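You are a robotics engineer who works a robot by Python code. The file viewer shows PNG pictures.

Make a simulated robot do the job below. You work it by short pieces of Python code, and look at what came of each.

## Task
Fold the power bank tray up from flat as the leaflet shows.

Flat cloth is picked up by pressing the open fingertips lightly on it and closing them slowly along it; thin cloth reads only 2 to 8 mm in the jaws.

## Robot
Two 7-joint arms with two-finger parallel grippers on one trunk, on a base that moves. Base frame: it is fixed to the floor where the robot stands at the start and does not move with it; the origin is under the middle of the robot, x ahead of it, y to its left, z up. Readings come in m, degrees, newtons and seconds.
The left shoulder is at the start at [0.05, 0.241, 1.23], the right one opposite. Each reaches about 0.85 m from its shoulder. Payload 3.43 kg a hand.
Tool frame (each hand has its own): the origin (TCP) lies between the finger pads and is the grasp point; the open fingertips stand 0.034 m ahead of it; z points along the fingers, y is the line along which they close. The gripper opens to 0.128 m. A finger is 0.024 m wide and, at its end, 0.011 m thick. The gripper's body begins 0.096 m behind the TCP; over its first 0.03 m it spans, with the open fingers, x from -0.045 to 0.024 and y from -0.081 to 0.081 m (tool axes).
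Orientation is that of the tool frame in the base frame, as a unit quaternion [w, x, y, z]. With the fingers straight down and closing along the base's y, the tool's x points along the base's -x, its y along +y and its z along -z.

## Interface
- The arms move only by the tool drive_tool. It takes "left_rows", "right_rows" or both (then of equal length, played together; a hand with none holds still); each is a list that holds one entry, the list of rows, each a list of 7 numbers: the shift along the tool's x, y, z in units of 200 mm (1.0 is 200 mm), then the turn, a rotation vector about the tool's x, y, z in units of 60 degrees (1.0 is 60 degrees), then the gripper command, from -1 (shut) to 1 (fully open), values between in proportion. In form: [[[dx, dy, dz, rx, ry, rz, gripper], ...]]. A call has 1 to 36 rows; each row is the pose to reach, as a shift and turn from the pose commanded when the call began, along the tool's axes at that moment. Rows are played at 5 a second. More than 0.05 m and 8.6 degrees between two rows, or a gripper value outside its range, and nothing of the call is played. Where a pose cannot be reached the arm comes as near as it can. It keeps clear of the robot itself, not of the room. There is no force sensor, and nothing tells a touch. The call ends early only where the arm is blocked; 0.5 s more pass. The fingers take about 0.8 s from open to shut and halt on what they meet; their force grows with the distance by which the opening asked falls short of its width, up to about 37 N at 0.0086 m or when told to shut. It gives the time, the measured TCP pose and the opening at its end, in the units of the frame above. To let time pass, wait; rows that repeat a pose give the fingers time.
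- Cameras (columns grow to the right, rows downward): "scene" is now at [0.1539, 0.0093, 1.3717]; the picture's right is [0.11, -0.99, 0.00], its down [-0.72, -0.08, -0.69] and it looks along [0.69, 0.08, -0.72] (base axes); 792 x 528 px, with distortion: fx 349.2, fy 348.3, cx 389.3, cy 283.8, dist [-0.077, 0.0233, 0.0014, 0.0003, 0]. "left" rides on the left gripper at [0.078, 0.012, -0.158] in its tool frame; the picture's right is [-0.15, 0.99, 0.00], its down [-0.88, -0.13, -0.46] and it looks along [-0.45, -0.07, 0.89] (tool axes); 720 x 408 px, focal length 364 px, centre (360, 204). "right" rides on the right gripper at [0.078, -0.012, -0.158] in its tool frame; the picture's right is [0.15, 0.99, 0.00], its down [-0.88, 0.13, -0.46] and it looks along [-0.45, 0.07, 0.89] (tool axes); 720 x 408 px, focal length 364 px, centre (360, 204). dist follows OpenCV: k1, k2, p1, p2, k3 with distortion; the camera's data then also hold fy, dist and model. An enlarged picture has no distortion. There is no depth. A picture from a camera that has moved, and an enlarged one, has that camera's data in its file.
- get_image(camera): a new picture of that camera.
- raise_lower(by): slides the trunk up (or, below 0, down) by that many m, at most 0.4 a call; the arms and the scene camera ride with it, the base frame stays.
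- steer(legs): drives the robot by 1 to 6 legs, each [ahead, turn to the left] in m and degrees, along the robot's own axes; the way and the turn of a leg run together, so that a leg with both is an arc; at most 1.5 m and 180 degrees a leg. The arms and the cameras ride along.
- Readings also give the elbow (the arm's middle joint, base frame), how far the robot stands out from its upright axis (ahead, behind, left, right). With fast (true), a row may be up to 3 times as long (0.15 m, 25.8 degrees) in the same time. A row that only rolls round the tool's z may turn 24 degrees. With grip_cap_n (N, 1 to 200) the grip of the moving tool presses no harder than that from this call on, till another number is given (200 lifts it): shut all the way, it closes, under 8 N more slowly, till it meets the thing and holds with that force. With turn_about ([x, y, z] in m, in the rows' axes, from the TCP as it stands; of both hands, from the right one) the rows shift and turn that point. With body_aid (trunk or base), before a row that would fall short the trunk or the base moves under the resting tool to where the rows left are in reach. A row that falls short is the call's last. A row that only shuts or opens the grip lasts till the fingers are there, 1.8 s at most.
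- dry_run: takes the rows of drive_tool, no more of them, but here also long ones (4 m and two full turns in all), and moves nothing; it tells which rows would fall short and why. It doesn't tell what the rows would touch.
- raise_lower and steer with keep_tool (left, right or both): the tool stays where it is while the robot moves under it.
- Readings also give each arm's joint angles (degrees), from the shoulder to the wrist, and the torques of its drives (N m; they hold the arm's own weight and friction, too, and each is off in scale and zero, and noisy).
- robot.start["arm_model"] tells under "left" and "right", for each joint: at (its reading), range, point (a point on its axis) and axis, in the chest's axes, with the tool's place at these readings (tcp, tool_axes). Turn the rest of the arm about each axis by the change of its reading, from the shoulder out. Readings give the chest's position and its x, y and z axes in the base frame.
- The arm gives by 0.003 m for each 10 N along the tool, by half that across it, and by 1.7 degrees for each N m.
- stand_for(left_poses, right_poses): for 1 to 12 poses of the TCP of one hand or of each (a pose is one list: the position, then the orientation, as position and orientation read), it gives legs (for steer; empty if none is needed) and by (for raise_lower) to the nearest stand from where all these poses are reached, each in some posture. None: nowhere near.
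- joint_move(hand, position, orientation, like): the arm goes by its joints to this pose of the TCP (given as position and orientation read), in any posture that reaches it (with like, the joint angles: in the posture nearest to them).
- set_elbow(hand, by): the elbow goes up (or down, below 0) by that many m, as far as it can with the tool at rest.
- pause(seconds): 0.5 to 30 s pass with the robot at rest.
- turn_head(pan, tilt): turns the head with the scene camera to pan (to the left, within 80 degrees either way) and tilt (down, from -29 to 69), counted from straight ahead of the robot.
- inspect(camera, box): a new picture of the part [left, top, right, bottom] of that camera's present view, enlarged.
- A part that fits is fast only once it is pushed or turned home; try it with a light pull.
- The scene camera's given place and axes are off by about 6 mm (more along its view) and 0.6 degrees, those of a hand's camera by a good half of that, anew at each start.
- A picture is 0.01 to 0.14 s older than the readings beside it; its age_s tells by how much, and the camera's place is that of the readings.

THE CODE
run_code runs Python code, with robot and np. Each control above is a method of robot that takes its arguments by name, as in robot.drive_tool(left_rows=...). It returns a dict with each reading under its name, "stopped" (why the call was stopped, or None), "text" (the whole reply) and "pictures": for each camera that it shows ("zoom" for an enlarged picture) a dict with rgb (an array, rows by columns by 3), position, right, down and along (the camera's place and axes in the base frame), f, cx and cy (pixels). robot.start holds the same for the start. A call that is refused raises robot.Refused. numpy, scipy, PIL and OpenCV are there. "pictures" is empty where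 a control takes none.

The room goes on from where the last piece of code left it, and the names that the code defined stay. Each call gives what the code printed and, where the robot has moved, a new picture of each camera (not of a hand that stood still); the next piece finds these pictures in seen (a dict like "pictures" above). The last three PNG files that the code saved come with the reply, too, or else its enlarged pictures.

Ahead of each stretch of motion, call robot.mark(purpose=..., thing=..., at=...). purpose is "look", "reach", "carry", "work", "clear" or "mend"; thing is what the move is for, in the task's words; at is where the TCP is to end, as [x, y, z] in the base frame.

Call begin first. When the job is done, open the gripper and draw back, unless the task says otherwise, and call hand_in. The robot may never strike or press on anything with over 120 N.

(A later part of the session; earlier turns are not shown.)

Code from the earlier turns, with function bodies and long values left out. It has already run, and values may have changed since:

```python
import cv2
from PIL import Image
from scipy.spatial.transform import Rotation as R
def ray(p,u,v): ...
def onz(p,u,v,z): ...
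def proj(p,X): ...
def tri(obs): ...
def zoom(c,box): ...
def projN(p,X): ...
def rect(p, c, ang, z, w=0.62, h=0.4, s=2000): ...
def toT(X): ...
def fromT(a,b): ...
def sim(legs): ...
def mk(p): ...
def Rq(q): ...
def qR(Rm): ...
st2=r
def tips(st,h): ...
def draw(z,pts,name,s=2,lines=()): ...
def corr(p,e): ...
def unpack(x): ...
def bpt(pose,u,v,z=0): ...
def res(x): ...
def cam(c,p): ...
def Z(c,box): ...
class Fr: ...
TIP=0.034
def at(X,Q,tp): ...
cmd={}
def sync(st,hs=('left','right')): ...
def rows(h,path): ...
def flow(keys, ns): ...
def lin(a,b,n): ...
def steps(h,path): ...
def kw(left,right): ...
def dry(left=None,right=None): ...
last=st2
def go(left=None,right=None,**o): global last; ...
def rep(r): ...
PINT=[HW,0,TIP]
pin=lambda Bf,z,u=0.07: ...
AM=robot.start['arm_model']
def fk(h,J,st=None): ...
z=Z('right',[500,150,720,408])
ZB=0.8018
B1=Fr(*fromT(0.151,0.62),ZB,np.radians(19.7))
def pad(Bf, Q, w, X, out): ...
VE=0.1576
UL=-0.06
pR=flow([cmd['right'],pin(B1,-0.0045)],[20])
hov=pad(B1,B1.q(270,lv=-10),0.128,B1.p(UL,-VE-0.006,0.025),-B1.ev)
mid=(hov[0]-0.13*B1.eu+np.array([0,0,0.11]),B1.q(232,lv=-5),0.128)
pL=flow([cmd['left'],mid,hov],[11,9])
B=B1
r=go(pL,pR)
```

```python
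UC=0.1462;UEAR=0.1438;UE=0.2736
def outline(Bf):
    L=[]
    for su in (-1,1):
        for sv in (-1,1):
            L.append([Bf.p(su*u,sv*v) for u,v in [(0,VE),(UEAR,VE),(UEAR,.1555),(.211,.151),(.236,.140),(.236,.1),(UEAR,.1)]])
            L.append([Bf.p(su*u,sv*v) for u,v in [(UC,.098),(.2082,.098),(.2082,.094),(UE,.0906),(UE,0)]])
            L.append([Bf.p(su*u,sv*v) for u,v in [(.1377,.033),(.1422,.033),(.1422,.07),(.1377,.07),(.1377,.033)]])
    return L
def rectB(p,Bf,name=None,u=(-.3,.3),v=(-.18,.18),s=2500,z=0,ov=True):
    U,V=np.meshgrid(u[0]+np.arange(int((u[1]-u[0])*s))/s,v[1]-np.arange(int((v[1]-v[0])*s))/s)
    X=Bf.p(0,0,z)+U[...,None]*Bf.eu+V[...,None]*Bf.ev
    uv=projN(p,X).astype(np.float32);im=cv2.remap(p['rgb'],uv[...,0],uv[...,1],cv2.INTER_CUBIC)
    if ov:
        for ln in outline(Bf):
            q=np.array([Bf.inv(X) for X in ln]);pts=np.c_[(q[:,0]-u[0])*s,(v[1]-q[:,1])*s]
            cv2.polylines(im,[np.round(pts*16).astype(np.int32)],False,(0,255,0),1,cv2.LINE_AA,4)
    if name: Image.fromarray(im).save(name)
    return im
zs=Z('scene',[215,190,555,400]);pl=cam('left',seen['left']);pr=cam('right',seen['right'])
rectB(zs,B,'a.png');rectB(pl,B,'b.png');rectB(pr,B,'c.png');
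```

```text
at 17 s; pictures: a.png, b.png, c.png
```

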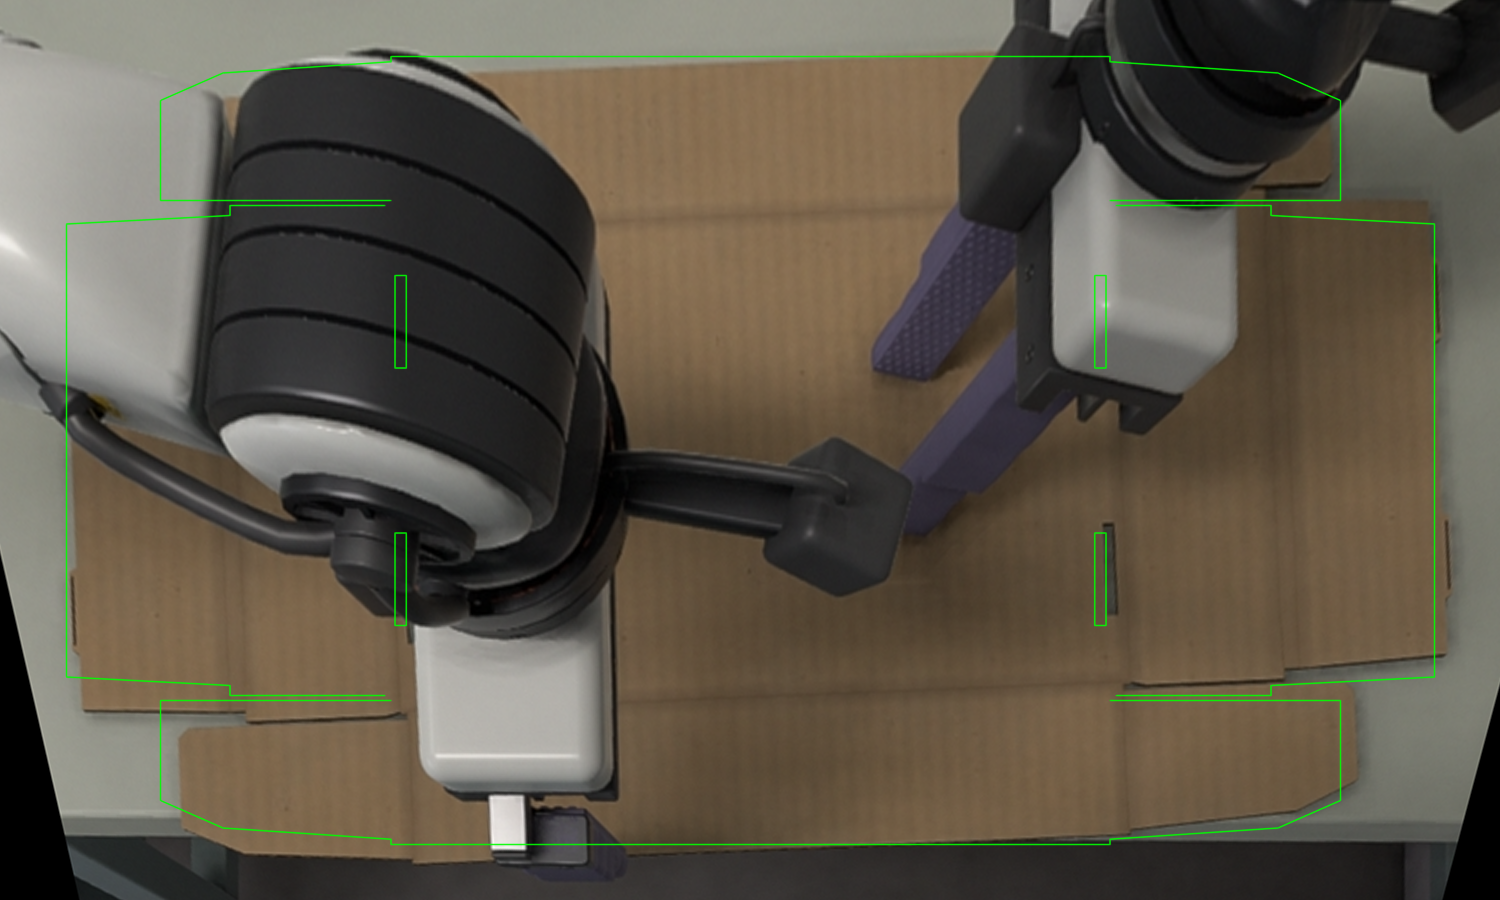

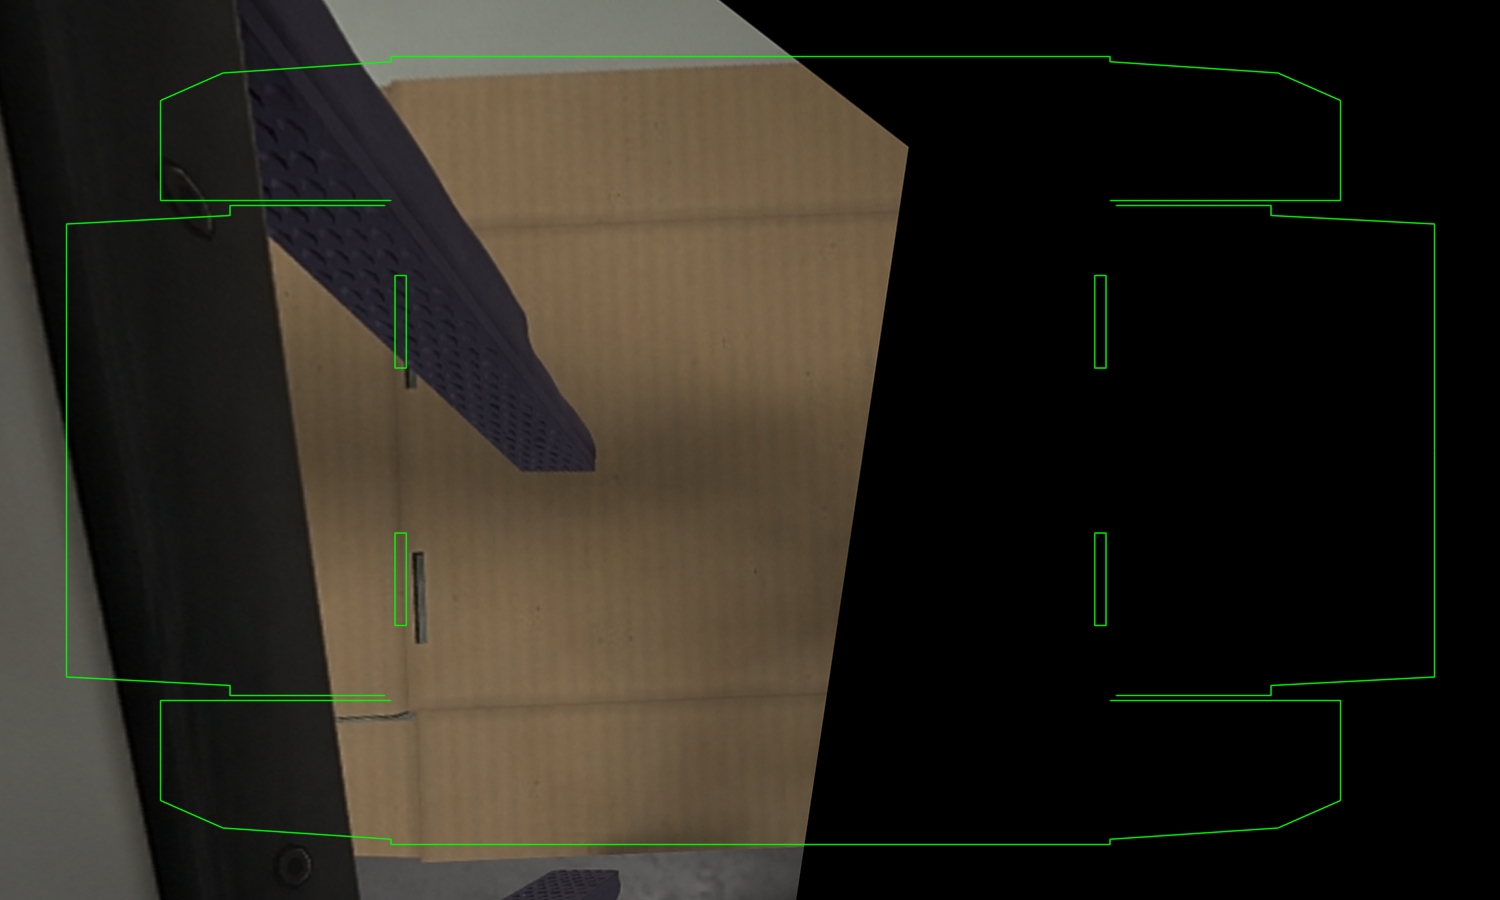

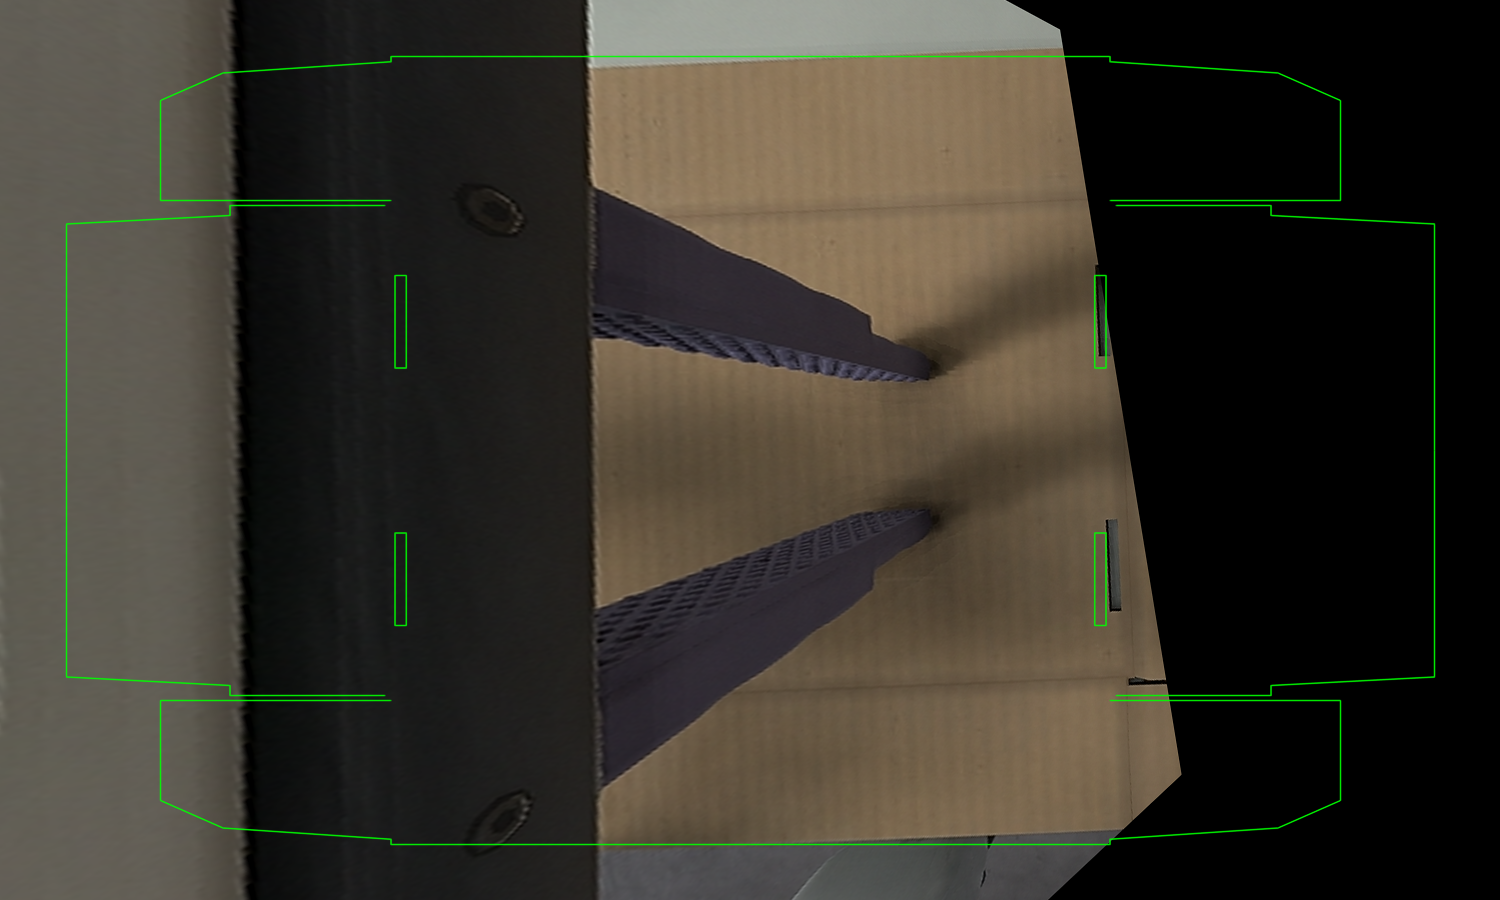

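```python
SC=0.9955
VC,VE,UC,UEAR,UE=[SC*x for x in (0.0966,0.1576,0.1462,0.1438,0.2736)]
def outline(Bf):
    L=[]
    for su in (-1,1):
        for sv in (-1,1):
            for ln in ([(0,.1576),(.1438,.1576),(.1438,.1555),(.211,.151),(.236,.140),(.236,.1),(.1438,.1)],[(.1462,.098),(.2082,.098),(.2082,.094),(.2736,.0906),(.2736,0)],[(.1377,.033),(.1422,.033),(.1422,.07),(.1377,.07),(.1377,.033)]):
                L.append([Bf.p(su*u*SC,sv*v*SC) for u,v in ln])
    return L
def fit2(Bf,picks,ang=None):
    # picks: (u,v model, px,py in default rectified picture)
    M=np.array([[a*SC,b*SC] for a,b,_,_ in picks]);O=np.array([[x/2500-.3,.18-y/2500] for _,_,x,y in picks])
    Mc,Oc=M-M.mean(0),O-O.mean(0)
    th=np.arctan2((Mc[:,0]*Oc[:,1]-Mc[:,1]*Oc[:,0]).sum(),(Mc*Oc).sum()) if ang is None else np.radians(ang)
    Rm=np.array([[np.cos(th),-np.sin(th)],[np.sin(th),np.cos(th)]]);t=O.mean(0)-Rm@M.mean(0)
    print('shift',(t*1000).round(1),'turn',np.degrees(th).round(2),'res',((M@Rm.T+t-O)*1000).round(1).tolist())
    return Fr(*Bf.p(*t)[:2],Bf.c[2],Bf.an+th)
Bs=fit2(B1,[(-.1438,-.1576,413,862),(.1438,-.1576,1129,833),(-.2736,-.0906,83,710),(.2736,-.0906,1446,655),(.14,-.0515,1111,569)])
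Bl=fit2(B1,[(-.1438,-.1576,422,862),(-.1438,.1576,391,81),(-.14,-.0515,420,598)],2.33)
Br=fit2(B1,[(.14,-.0515,1113,565),(.14,.033,1104,356)],2.33)
B=Bl;sync(last,['left'])
RW=VE-VC
def wallpose(sv,th,tilt,d,pre,u=UL,w=0.128,hx=270):
    # outer pad against the edge of long wall sv at angle th; tip d past the edge; pre = preload
    t=np.radians(th);Q=B.q(hx,lv=sv*tilt);out=sv*B.ev
    edge=B.p(u,sv*(VC+RW*np.cos(t)),-0.001+RW*np.sin(t))
    if th<=90-tilt: X=edge+Q.apply([0,0,d])-pre*out
    else: X=B.p(u,sv*(VC+(RW-d)*np.cos(t)+0.001*np.sin(t)),-0.001+(RW-d)*np.sin(t)-0.001*np.cos(t))
    return pad(B,Q,w,X,out)
k0=wallpose(-1,0,10,0.007,-0.005)
pL=flow([cmd['left'],k0],[4])+lin(k0,wallpose(-1,0,10,0.007,0.0018),2)+[wallpose(-1,t,10,0.007,0.0018) for t in (3,8,15,22,29,36)]
dry(pL+[wallpose(-1,t,10,0.012,0.0018) for t in (50,65,80,95,115,130)])
print([B.inv(p[0]).round(4) for p in pL])
```

```text
shift [ 2.3 -2.4] turn 2.31 res [[0.4, -0.2], [0.1, -0.2], [0.6, 0.4], [-0.3, 0.4], [-0.8, -0.5]]
shift [ 5.5 -2.6] turn 2.33 res [[0.0, -0.4], [-0.3, 0.7], [0.3, -0.3]]
shift [ 3.8 -0.7] turn 2.33 res [[-0.1, -0.2], [0.1, 0.2]]
left 18 (np.float64(0.0169), np.float64(0.7))
every row is in reach
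[array([-0.0662, -0.104 ,  0.0647]), array([-0.0638, -0.1038,  0.0541]), array([-0.0615, -0.1036,  0.0434]), array([-0.06  , -0.1036,  0.0367]), array([-0.06  , -0.1002,  0.0367]), array([-0.06  , -0.0968,  0.0367]), array([-0.06  , -0.0967,  0.0399]), array([-0.06  , -0.0962,  0.0452]), array([-0.06  , -0.0947,  0.0524]), array([-0.06  , -0.0923,  0.0595]), array([-0.06  , -0.0891,  0.0661]), array([-0.06  , -0.0852,  0.0724])]
at 17 s; pictures: scene
```

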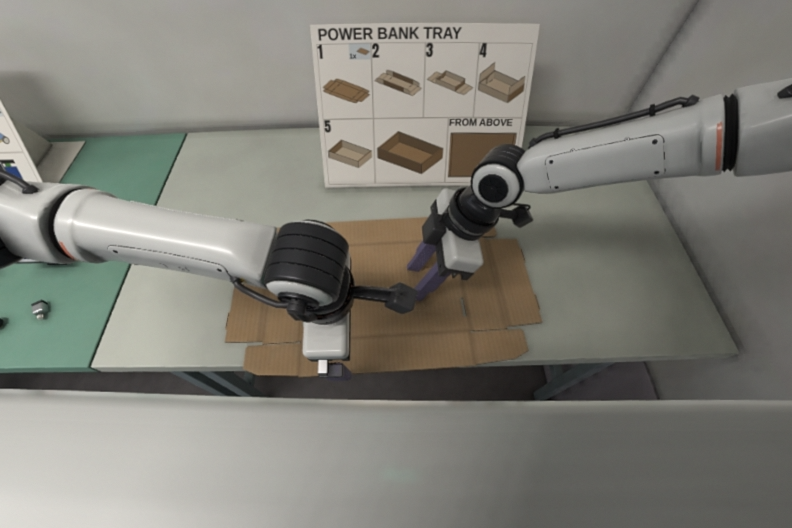

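```python
robot.mark(purpose='work',thing='near long wall of the tray',at=list(map(float,pL[-1][0])))
r=go(left=pL)
```

```text
t 19.7 stopped None
left uvz [-0.0607 -0.0835  0.0718] err mm [-0.7  1.7 -0.6] rot [-0.17 -0.01 -0.02] gap 0.128 J [73.5, 27.6, -98.2, 119.2, -120.4, 85.1, 9.2] tq [16.67, 0.08, 9.12, 1.72, -0.14, 0.02, -0.06]
right uvz [0.0638 0.003  0.0372] err mm [-1.4  3.1  5.7] rot [0.35 0.03 0.5 ] gap 0.0494 J [92.3, 22.9, -125.4, 91.0, 105.5, -37.9, -35.3] tq [9.65, -0.75, 2.51, 1.27, 0.3, -0.61, -0.04]
at 20 s; pictures: scene, left
```

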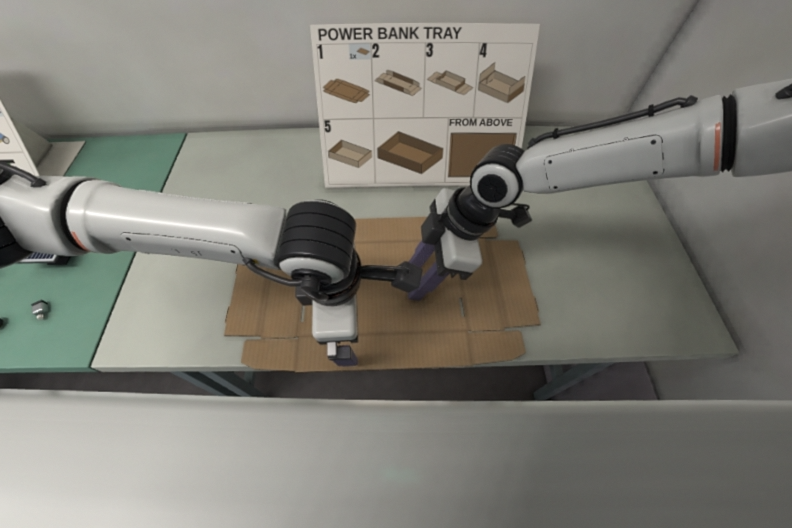

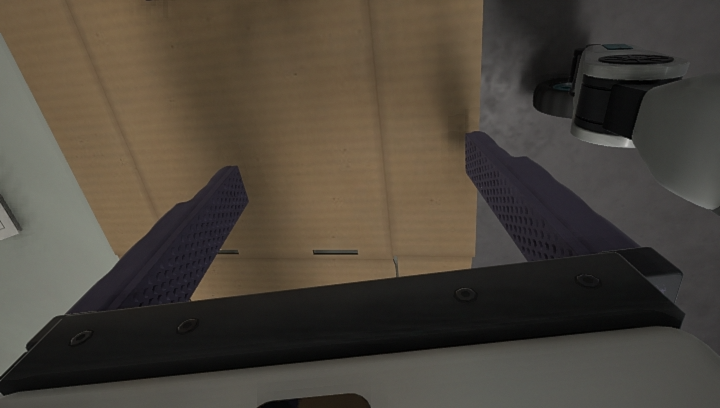

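```python
zs=Z('scene',[215,190,555,400]);pl=cam('left',seen['left']);pr=cam('right',robot.get_image(camera='right')['pictures']['right'])
rectB(zs,B1,'a.png');rectB(pl,B1,'b.png');rectB(pr,B1,'c.png');
```

```text
at 20 s; pictures: a.png, b.png, c.png
```

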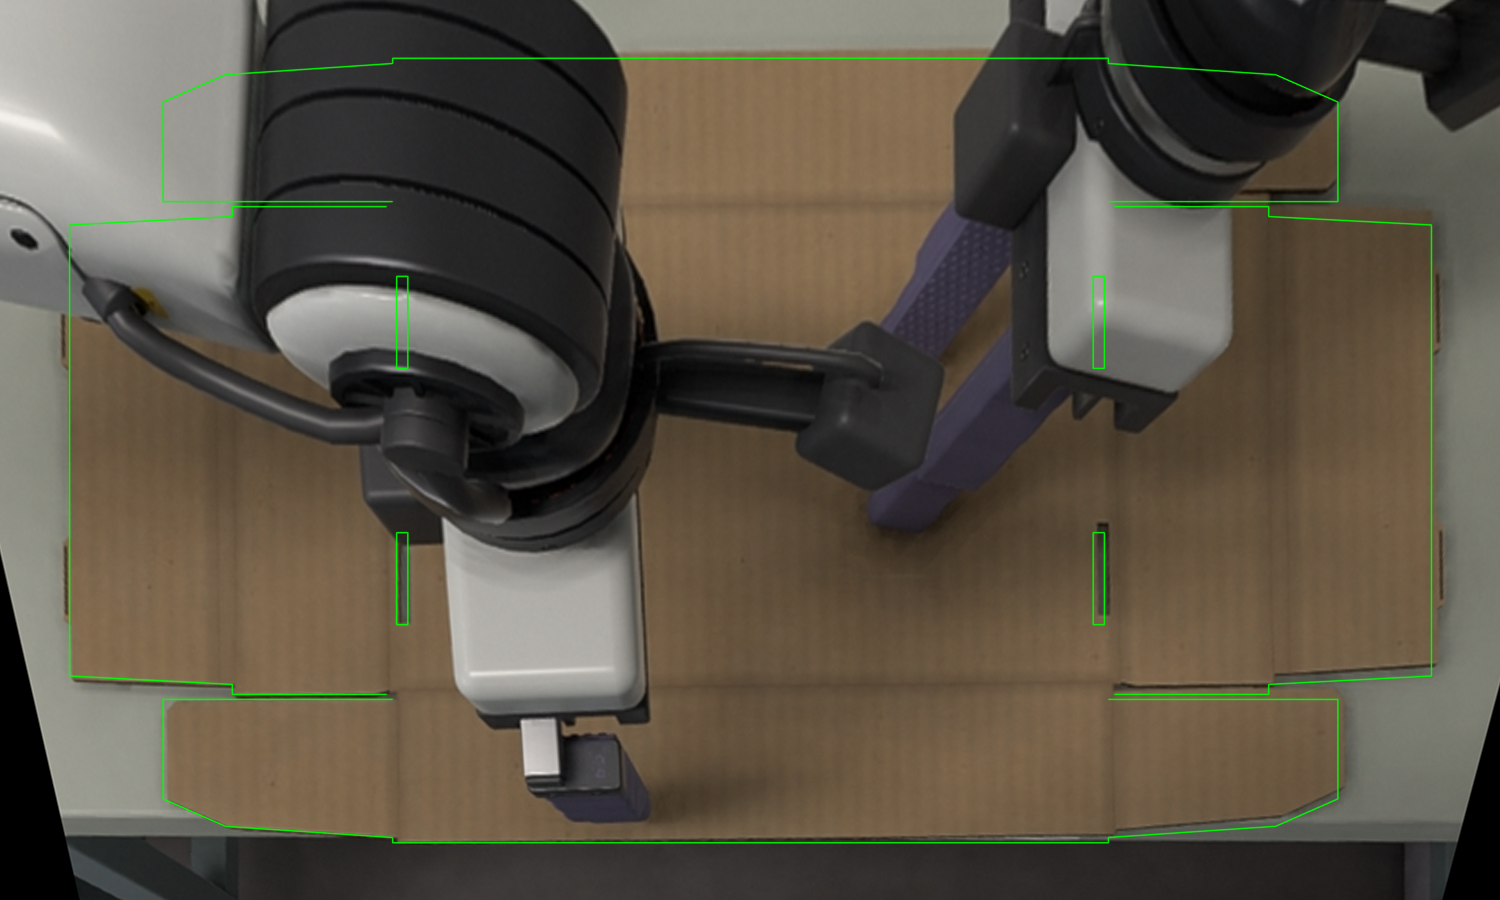

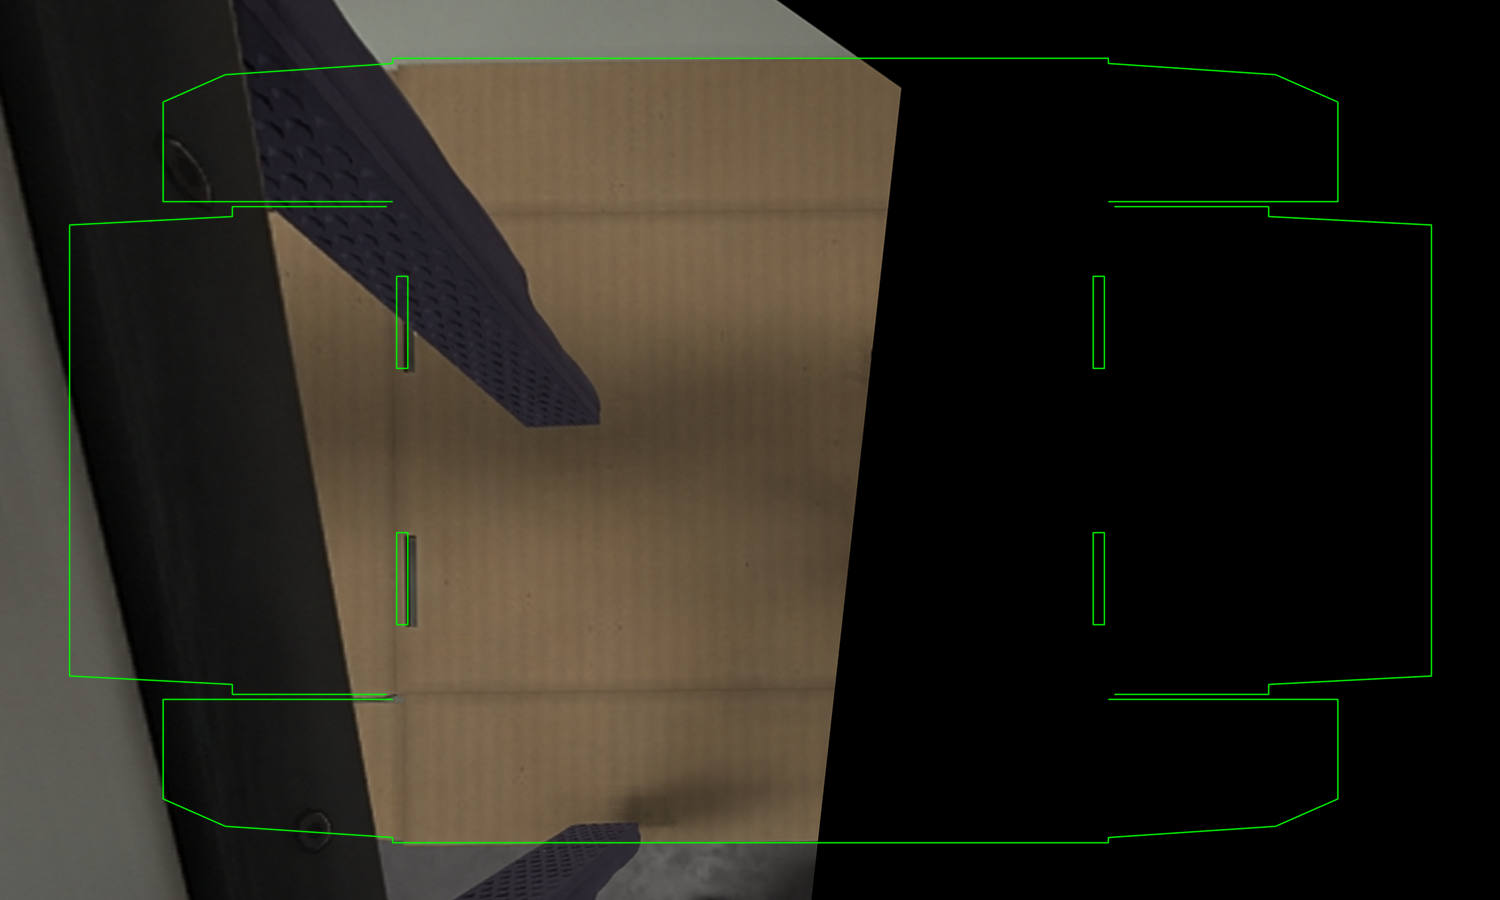

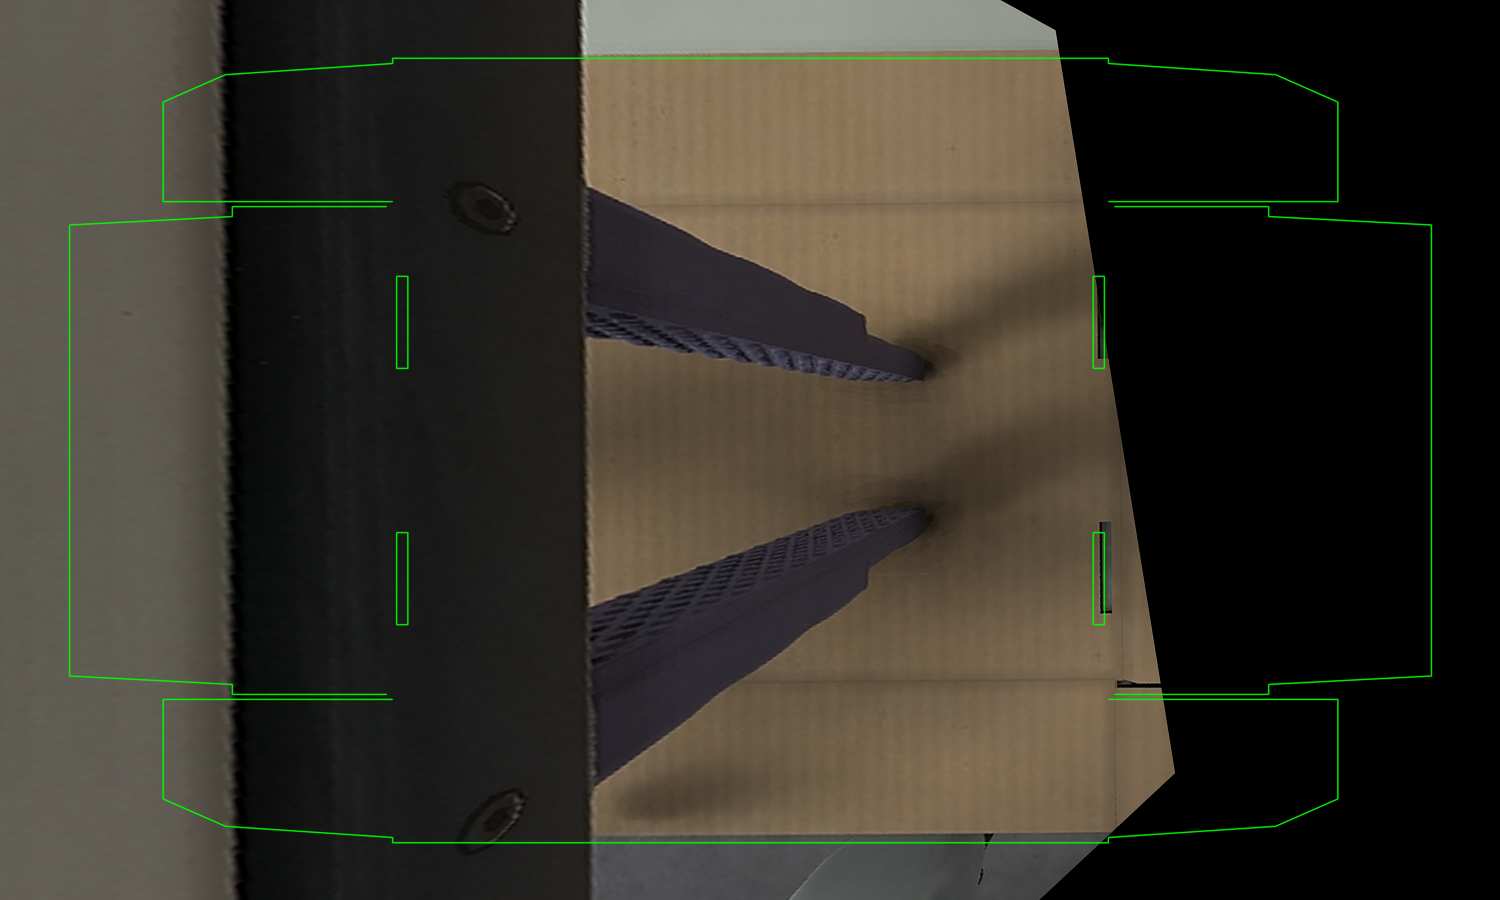

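```python
def chain(h,J):
    m=AM[h];pts=[np.array(p) for p in m['point']];ax=[np.array(a)/np.linalg.norm(a) for a in m['axis']]
    P=np.array(m['tcp']);Q=R.from_matrix(np.array(m['tool_axes']).T)
    for i in range(7):
        Ri=R.from_rotvec(ax[i]*np.radians(J[i]-m['at'][i]));c=pts[i].copy()
        P=c+Ri.apply(P-c);Q=Ri*Q
        for j in range(i+1,7): pts[j]=c+Ri.apply(pts[j]-c);ax[j]=Ri.apply(ax[j])
    return P,Q,pts,ax
def greg(h,J):
    P,Q,pts,ax=chain(h,J);g=np.array([0,0,9.81])
    loads=[(pts[3],2),(pts[5],4),(P,6)]  # point masses at elbow, wrist, tcp
    A=np.zeros((7,4))
    for k,(X,lastj) in enumerate(loads):
        for i in range(lastj+1): A[i,k]=ax[i]@np.cross(X-pts[i],g)
    for i in range(7): A[i,3]=ax[i]@np.cross(Q.apply([1,0,0]),g)
    return A
free=[('left',[100.6,45.8,-86.7,95.4,-81.5,100.1,-129.4],[18.2,-0.5,9.6,-0.35,-0.04,-0.08,0]),
('left',[73.4,28.7,-99.9,123.6,-122.1,85.6,10.7],[15.95,0.33,7.97,2.73,-0.24,-0.08,0.0]),
('left',[73.5,27.6,-98.2,119.2,-120.4,85.1,9.2],[16.67,0.08,9.12,1.72,-0.14,0.02,-0.06]),
('right',[144.7,23.2,-135.1,80.4,140.5,-86.8,35.1],[12.45,-1.85,4.1,-4.1,0.08,-0.06,-0.03])]
Wt=np.array([.7,.7,.6,.6,.1,.1,.05])
A=np.vstack([greg(h,J)/Wt[:,None] for h,J,t in free]);y=np.concatenate([np.array(t)/Wt for h,J,t in free])
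mG=np.linalg.lstsq(A,y,rcond=None)[0];print(mG)
for h,J,t in free: print(h,(np.array(t)-greg(h,J)@mG).round(2))
def force(h,J,t,tp=(0,0,TIP)):
    P,Q,pts,ax=chain(h,J);X=P+Q.apply(tp)
    Jm=np.array([np.cross(ax[i],X-pts[i]) for i in range(7)]);d=np.array(t)-greg(h,J)@mG
    f=np.linalg.lstsq(Jm/Wt[:,None],d/Wt,rcond=None)[0]   # force the hand exerts, chest axes
    return np.array([-f[1],f[0],f[2]]).round(1),(d-Jm@f).round(2)
for J,t in (([82.0,43.6,-113.3,51.2,126.2,-67.2,-103.5],[9.55,-1.35,2.61,-0.67,0.12,0.91,-0.11]),([92.4,23.0,-125.6,91.2,105.4,-38.1,-35.1],[9.73,-2.1,3.62,0.77,0.48,0.17,-0.08]),([92.3,22.9,-125.4,91.0,105.5,-37.9,-35.3],[9.65,-0.75,2.51,1.27,0.3,-0.61,-0.04])):
    print('u,v,z',*force('right',J,t,PINT))
```

```text
[3.41065058 1.87683008 0.54121424 0.00587813]
left [ 0.51  0.75  1.58  0.6  -0.08 -0.12 -0.  ]
left [ 0.84  0.21  1.07  0.13 -0.01 -0.07 -0.01]
left [ 0.96  0.05  1.92 -0.7   0.08  0.04 -0.07]
right [-3.75  0.1  -1.01  1.37  0.05 -0.01 -0.03]
u,v,z [ -5.2   2.6 -21.1] [-0.92  0.57  0.23 -1.36  0.08 -0.01 -0.07]
u,v,z [ -6.6  -1.8 -19.7] [-0.97  0.96  0.69 -0.88  0.08 -0.01 -0.1 ]
u,v,z [ -3.4  -2.6 -19. ] [-1.    1.25  0.79 -0.22  0.03 -0.01 -0.07]
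at 20 s; pictures: none, as the robot has not moved
```

```python
Bs=fit2(B1,[(-.1438,-.1576,397,840),(.1438,-.1576,1114,834),(-.2736,-.0906,73,681),(.2736,-.0906,1436,664),(.14,-.0515,1104,568)])
Bl=fit2(B1,[(-.1438,-.1576,405,845),(-.1438,.1576,398,64),(-.14,-.0515,412,581)],0.55)
Br=fit2(B1,[(.14,-.0515,1106,567),(.14,.033,1104,359)],0.55)
B=Bl;sync(last,['left'])
def wallpose(sv,th,tilt,d,pre,u=-0.015,w=0.128,hx=270,lu=-10,wc=None):
    t=np.radians(th);Q=B.q(hx,lu=lu,lv=sv*tilt);out=sv*B.ev
    edge=B.p(u,sv*(VC+RW*np.cos(t)),-0.001+RW*np.sin(t))
    if th<=90-tilt: X=edge+Q.apply([0,0,d])-pre*out
    else: X=B.p(u,sv*(VC+(RW-d)*np.cos(t)+0.001*np.sin(t)),-0.001+(RW-d)*np.sin(t)-0.001*np.cos(t))
    P,Q,_=pad(B,Q,w,X,out);return (P,Q,w if wc is None else wc)
k1=wallpose(-1,0,12,0.009,-0.005);k0=(k1[0]+[0,0,0.02],k1[1],0.128)
pL=flow([cmd['left'],k0,k1],[4,3])
kR=(cmd['right'][0]+[0,0,-0.0035],cmd['right'][1],0.05)
pR=lin(cmd['right'],kR,4)
dry(pL+[wallpose(-1,t,12,0.009,0.0018) for t in (15,30,50,65,80,95,115,130)],pR)
```

```text
shift [0.8 1.8] turn 0.66 res [[0.7, -0.7], [0.1, 0.2], [0.3, 0.9], [-0.2, 0.4], [-0.9, -0.7]]
shift [ 3.7 -0.2] turn 0.55 res [[0.1, -0.5], [-0.1, 0.9], [0.0, -0.4]]
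shift [2.5 2.7] turn 0.55 res [[0.0, -0.5], [-0.0, 0.5]]
left 15 (np.float64(0.0211), np.float64(3.2))
right 4 (np.float64(0.0009), np.float64(0.0))
every row is in reach
at 20 s; pictures: scene
```

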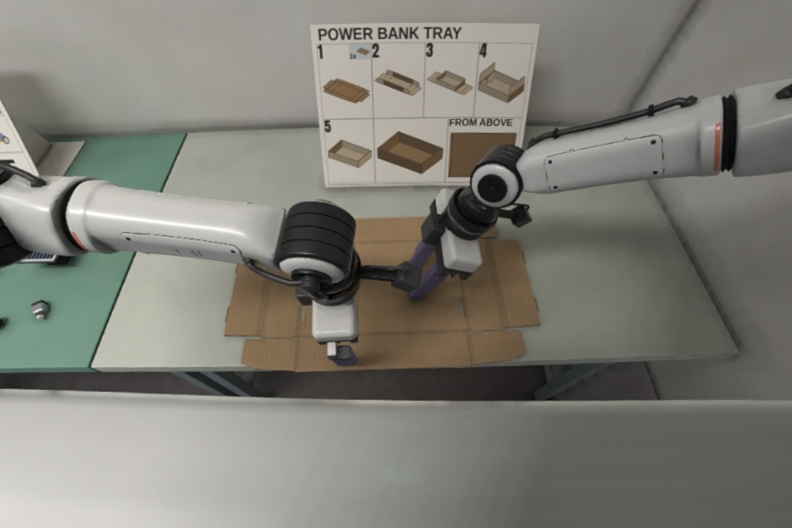

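```python
robot.mark(purpose='mend',thing='near long wall of the tray',at=list(map(float,pL[-1][0])))
r=go(pL,pR)
kc=(k1[0],k1[1],0.104)
r=go(left=[kc],grip_cap_n=4)
for h in ('left','right'): print(h,*force(h,r[h+'_joint angles'],r[h+'_joint torques']))
z=Z('left',[380,90,580,203]);draw(z,tips(r,'left'),'a.png',lines=[[B.p(-.14,-VE),B.p(.14,-VE)]]);
```

```text
t 22.0 stopped None
left uvz [-0.0194 -0.1036  0.0347] err mm [ 1.1  0.8 -1.6] rot [ 0.07 -0.07 -0.04] gap 0.128 J [67.1, 27.8, -101.5, 119.6, -132.8, 74.0, 11.7] tq [15.98, 0.05, 8.82, 2.98, -0.19, -0.25, -0.01]
right uvz [0.0655 0.0026 0.0371] err mm [-1.4  3.   9.1] rot [0.22 0.39 0.36] gap 0.0494 J [91.9, 23.0, -125.2, 90.7, 105.7, -38.0, -35.8] tq [8.49, -0.66, 0.95, -0.17, -0.33, -0.63, -0.15]
t 24.1 stopped None
left uvz [-0.0206 -0.1077  0.0343] err mm [-0.1 -3.3 -2. ] rot [-0.2   0.16 -0.2 ] gap 0.1061 J [67.0, 27.8, -101.6, 119.8, -132.6, 74.1, 11.6] tq [18.84, 0.22, 11.73, 1.66, -1.14, -0.07, 0.02]
right uvz [0.0657 0.0029 0.0361] err mm [-1.2  3.3  8.1] rot [0.32 0.21 0.18] gap 0.0497 J [91.8, 22.9, -125.1, 90.5, 105.7, -38.0, -35.7] tq [8.03, -1.78, 0.91, 0.63, 0.06, -0.76, -0.01]
left [-1.5  2.   9.4] [ 0.44 -0.04  1.75 -2.24  0.15 -0.02  0.01]
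right [ -5.   -1.8 -24.3] [-0.79  0.73  0.51 -0.73  0.06 -0.   -0.01]
at 24 s; pictures: scene, left, a.png
```

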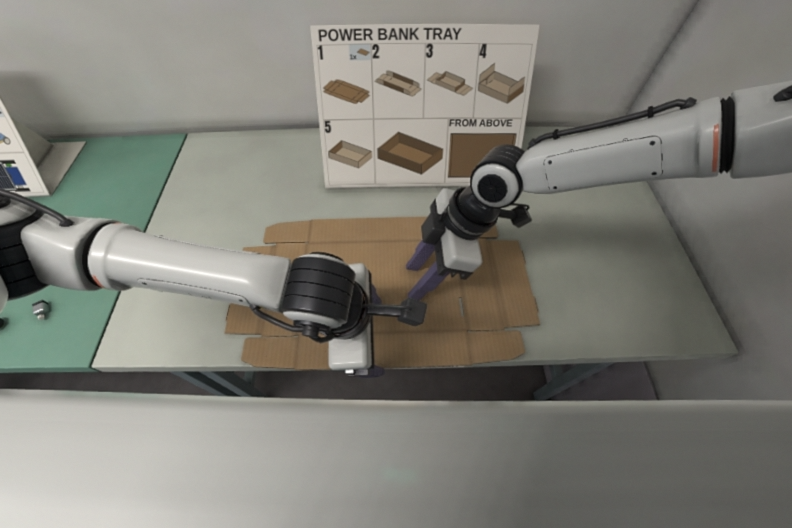

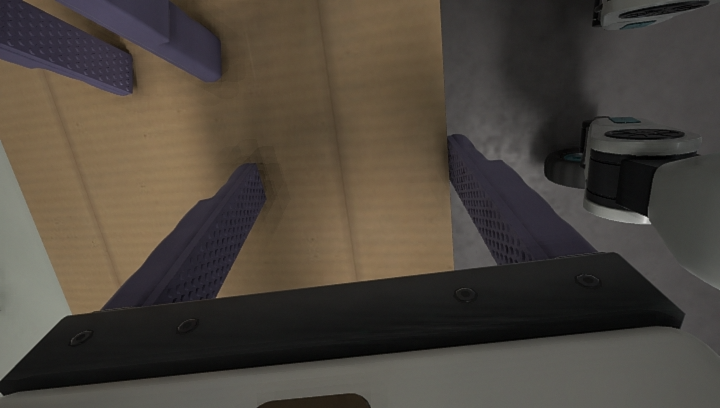

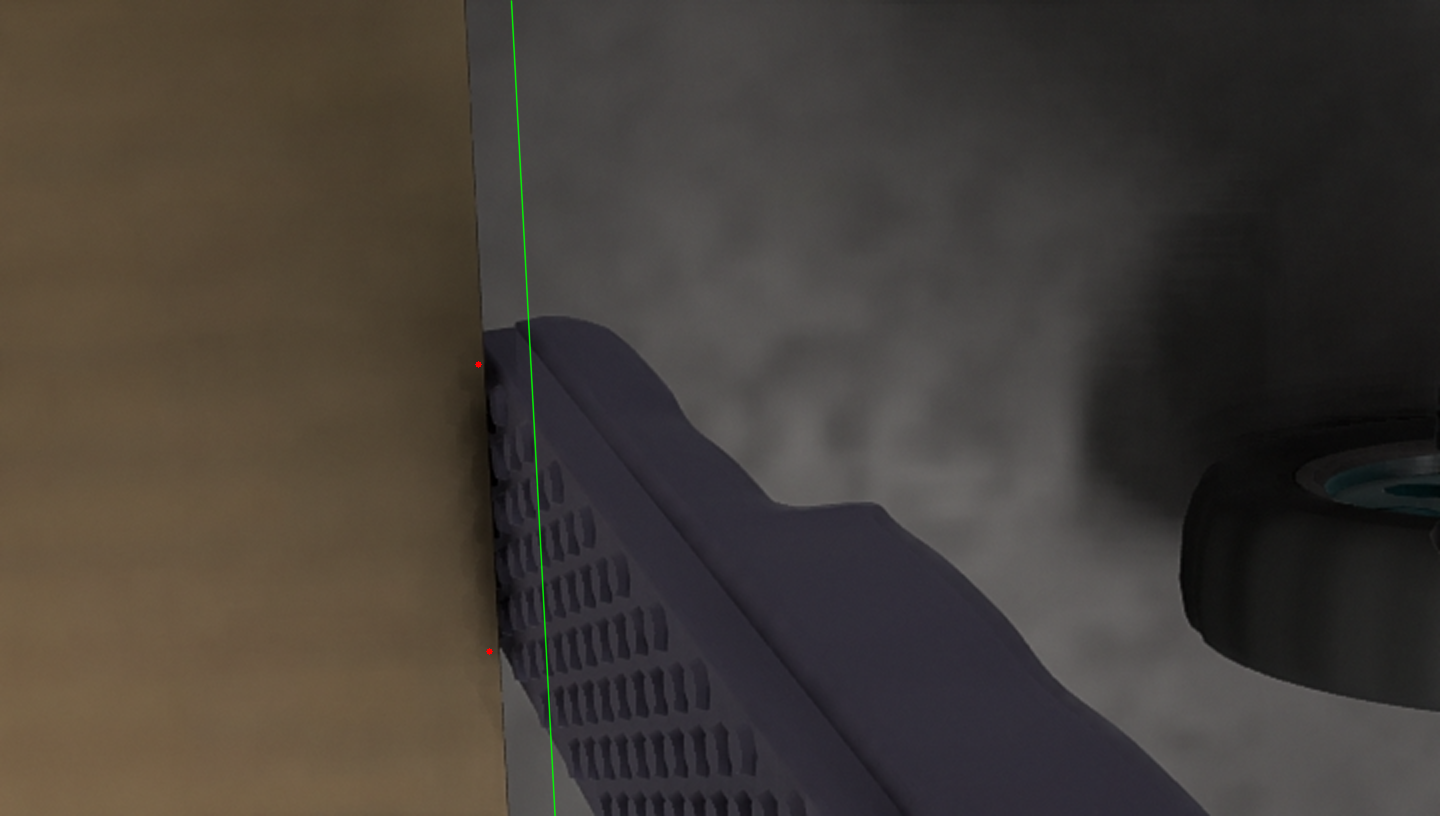

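```python
hist=[]
def fkB(h,st): 
    P,Q,_=fk(h,st[h+'_joint angles'],st);return B.inv(P).round(4)
print(r['text']);print('fk',fkB('left',r),fkB('right',r))
pl=cam('left',seen['left']);rectB(pl,B1,'b.png')
zs=Z('scene',[215,190,555,400]);rectB(zs,B1,'a.png')
pr=Z('right',[480,150,720,330]);draw(pr,tips(r,'left'),'c.png',1);
```

```text
t: 24.1
left_position: [0.4551, 0.3412, 0.8361]
left_orientation: [-0.035, 0.812, -0.568, 0.129]
left_finger_gap: 0.1061
left_joint angles: [67.0, 27.8, -101.6, 119.8, -132.6, 74.1, 11.6]
left_joint torques: [18.84, 0.22, 11.73, 1.66, -1.14, -0.07, 0.02]
left_elbow: [0.3245, 0.6504, 1.1147]
right_position: [0.5888, 0.2985, 0.8379]
right_orientation: [-0.103, 0.806, -0.565, -0.142]
right_finger_gap: 0.0497
right_joint angles: [91.8, 22.9, -125.1, 90.5, 105.7, -38.0, -35.7]
right_joint torques: [8.03, -1.78, 0.91, 0.63, 0.06, -0.76, -0.01]
right_elbow: [0.5698, -0.0228, 1.2279]
left joints allow a turn about the tool's z of: [220.0, -200.0]
trunk travel left (down, up): [-0.401, 0.0]
robot x, y, heading: [0.1385, 0.2089, 17.4]
stands out: [0.523, 0.28, 0.429, 0.419]
chest position: [0.1387, 0.2037, 1.2303]
chest axes: [[0.9538, 0.3005, 0.0012], [-0.3005, 0.9538, 0.0], [-0.0012, -0.0004, 1.0]]
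head pan, tilt: [0.1, 60.0]
fk [-0.0193 -0.1066  0.0342] [0.0664 0.0018 0.0364]
at 24 s; pictures: b.png, a.png, c.png
```

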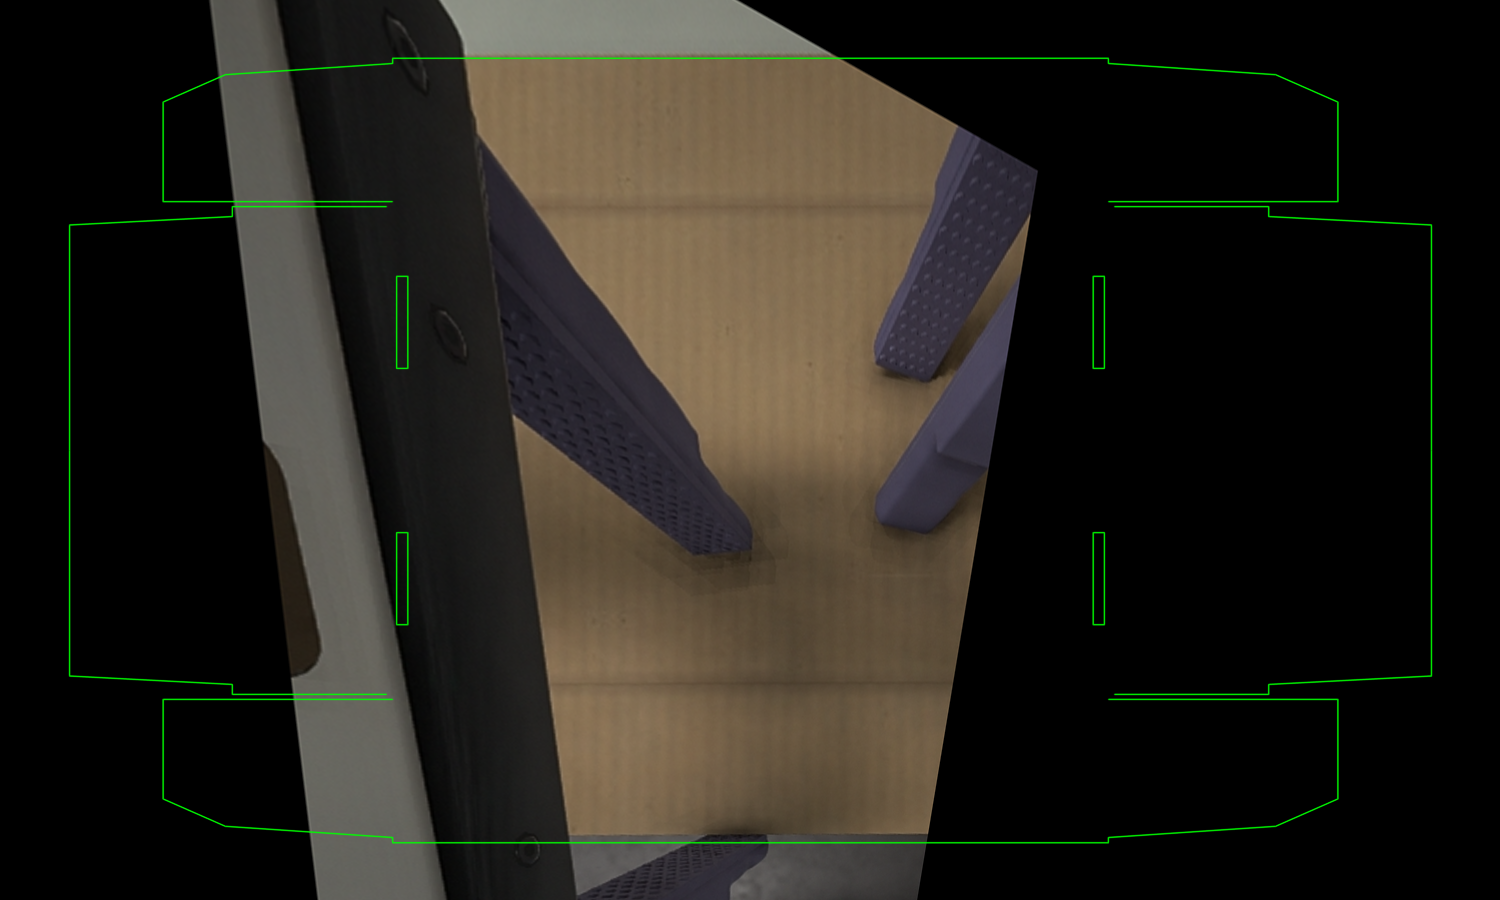

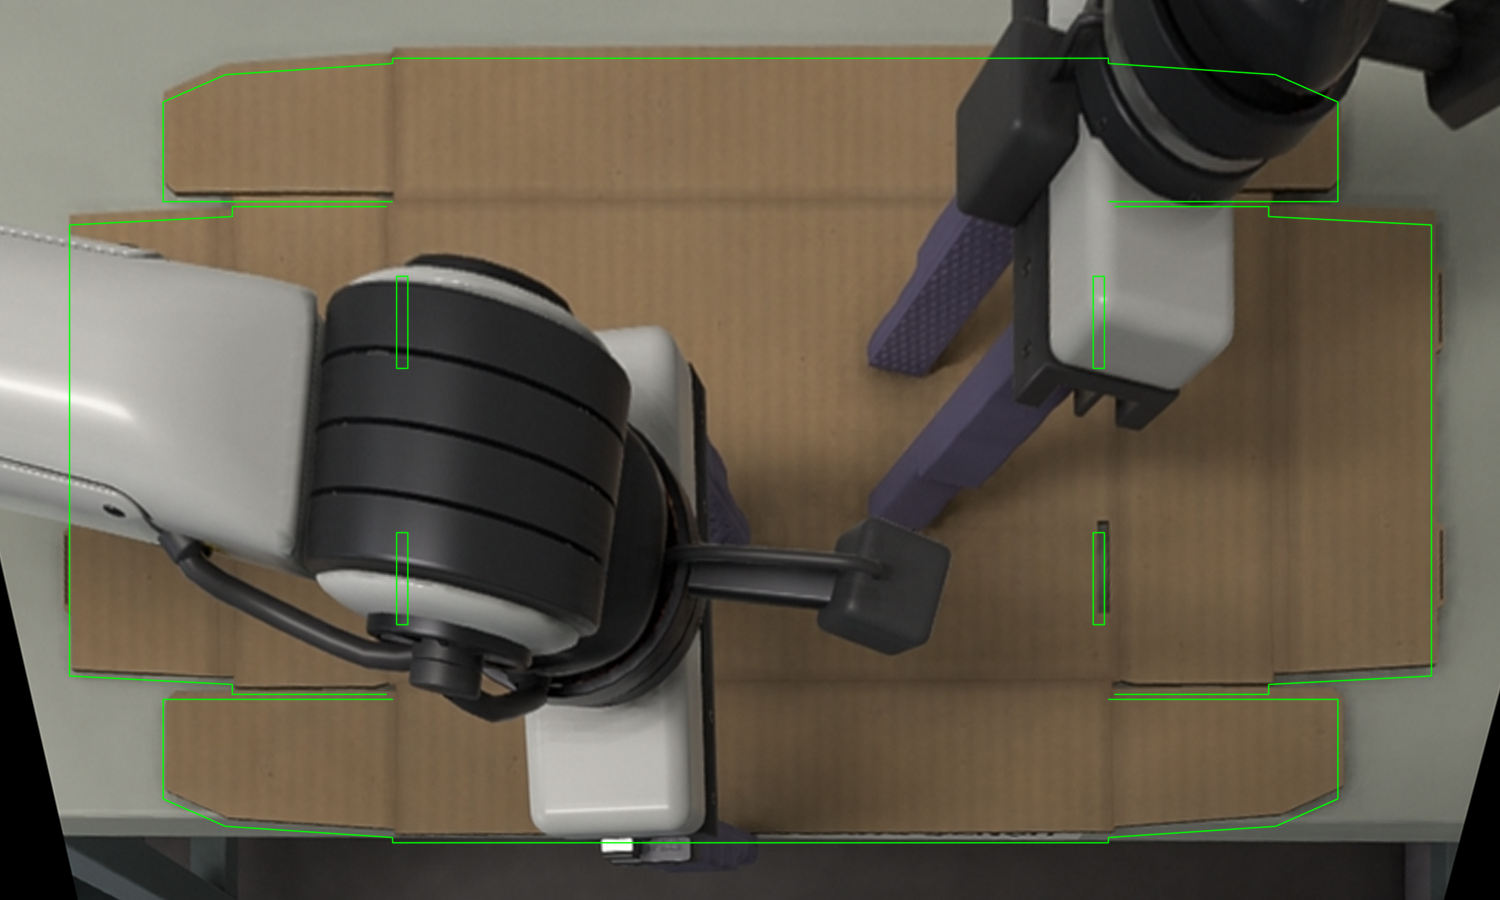

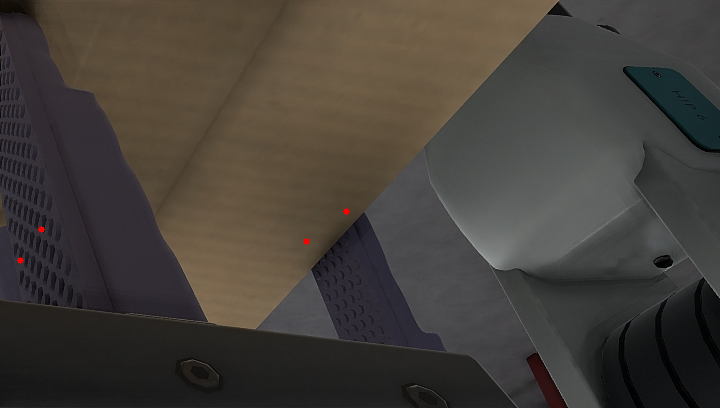

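```python
pL=[wallpose(-1,t,12,0.009,p,wc=0.104) for t,p in ((3,-.0047),(8,-.0042),(14,-.0037),(20,-.0033),(27,-.003),(34,-.003),(41,-.003))]
robot.mark(purpose='work',thing='near long wall of the tray',at=list(map(float,pL[-1][0])))
r=go(left=pL)
for h in ('left','right'): print(h,*force(h,r[h+'_joint angles'],r[h+'_joint torques']),fkB(h,r))
```

```text
t 25.8 stopped None
left uvz [-0.0208 -0.093   0.0715] err mm [-0.3 -5.4 -4.7] rot [-0.54  0.49 -0.45] gap 0.1069 J [71.2, 28.5, -97.7, 120.9, -125.5, 76.7, 8.9] tq [21.58, 0.74, 13.81, -0.23, -1.85, -0.53, 0.1]
right uvz [0.0655 0.0045 0.0377] err mm [-1.5  4.9  9.7] rot [ 0.34  0.11 -0.08] gap 0.0491 J [91.8, 22.8, -125.1, 90.2, 105.6, -37.9, -35.5] tq [7.43, -2.16, 0.63, 2.16, 0.45, -1.31, -0.08]
left [-0.1  4.2 12. ] [ 0.82  0.65  1.67 -3.01  0.19 -0.05  0.09] [-0.0203 -0.0923  0.0714]
right [ -4.1  -4.9 -22.7] [-0.72  0.62  0.55 -0.53  0.03 -0.01 -0.08] [0.0662 0.0044 0.0364]
at 26 s; pictures: scene, left
```

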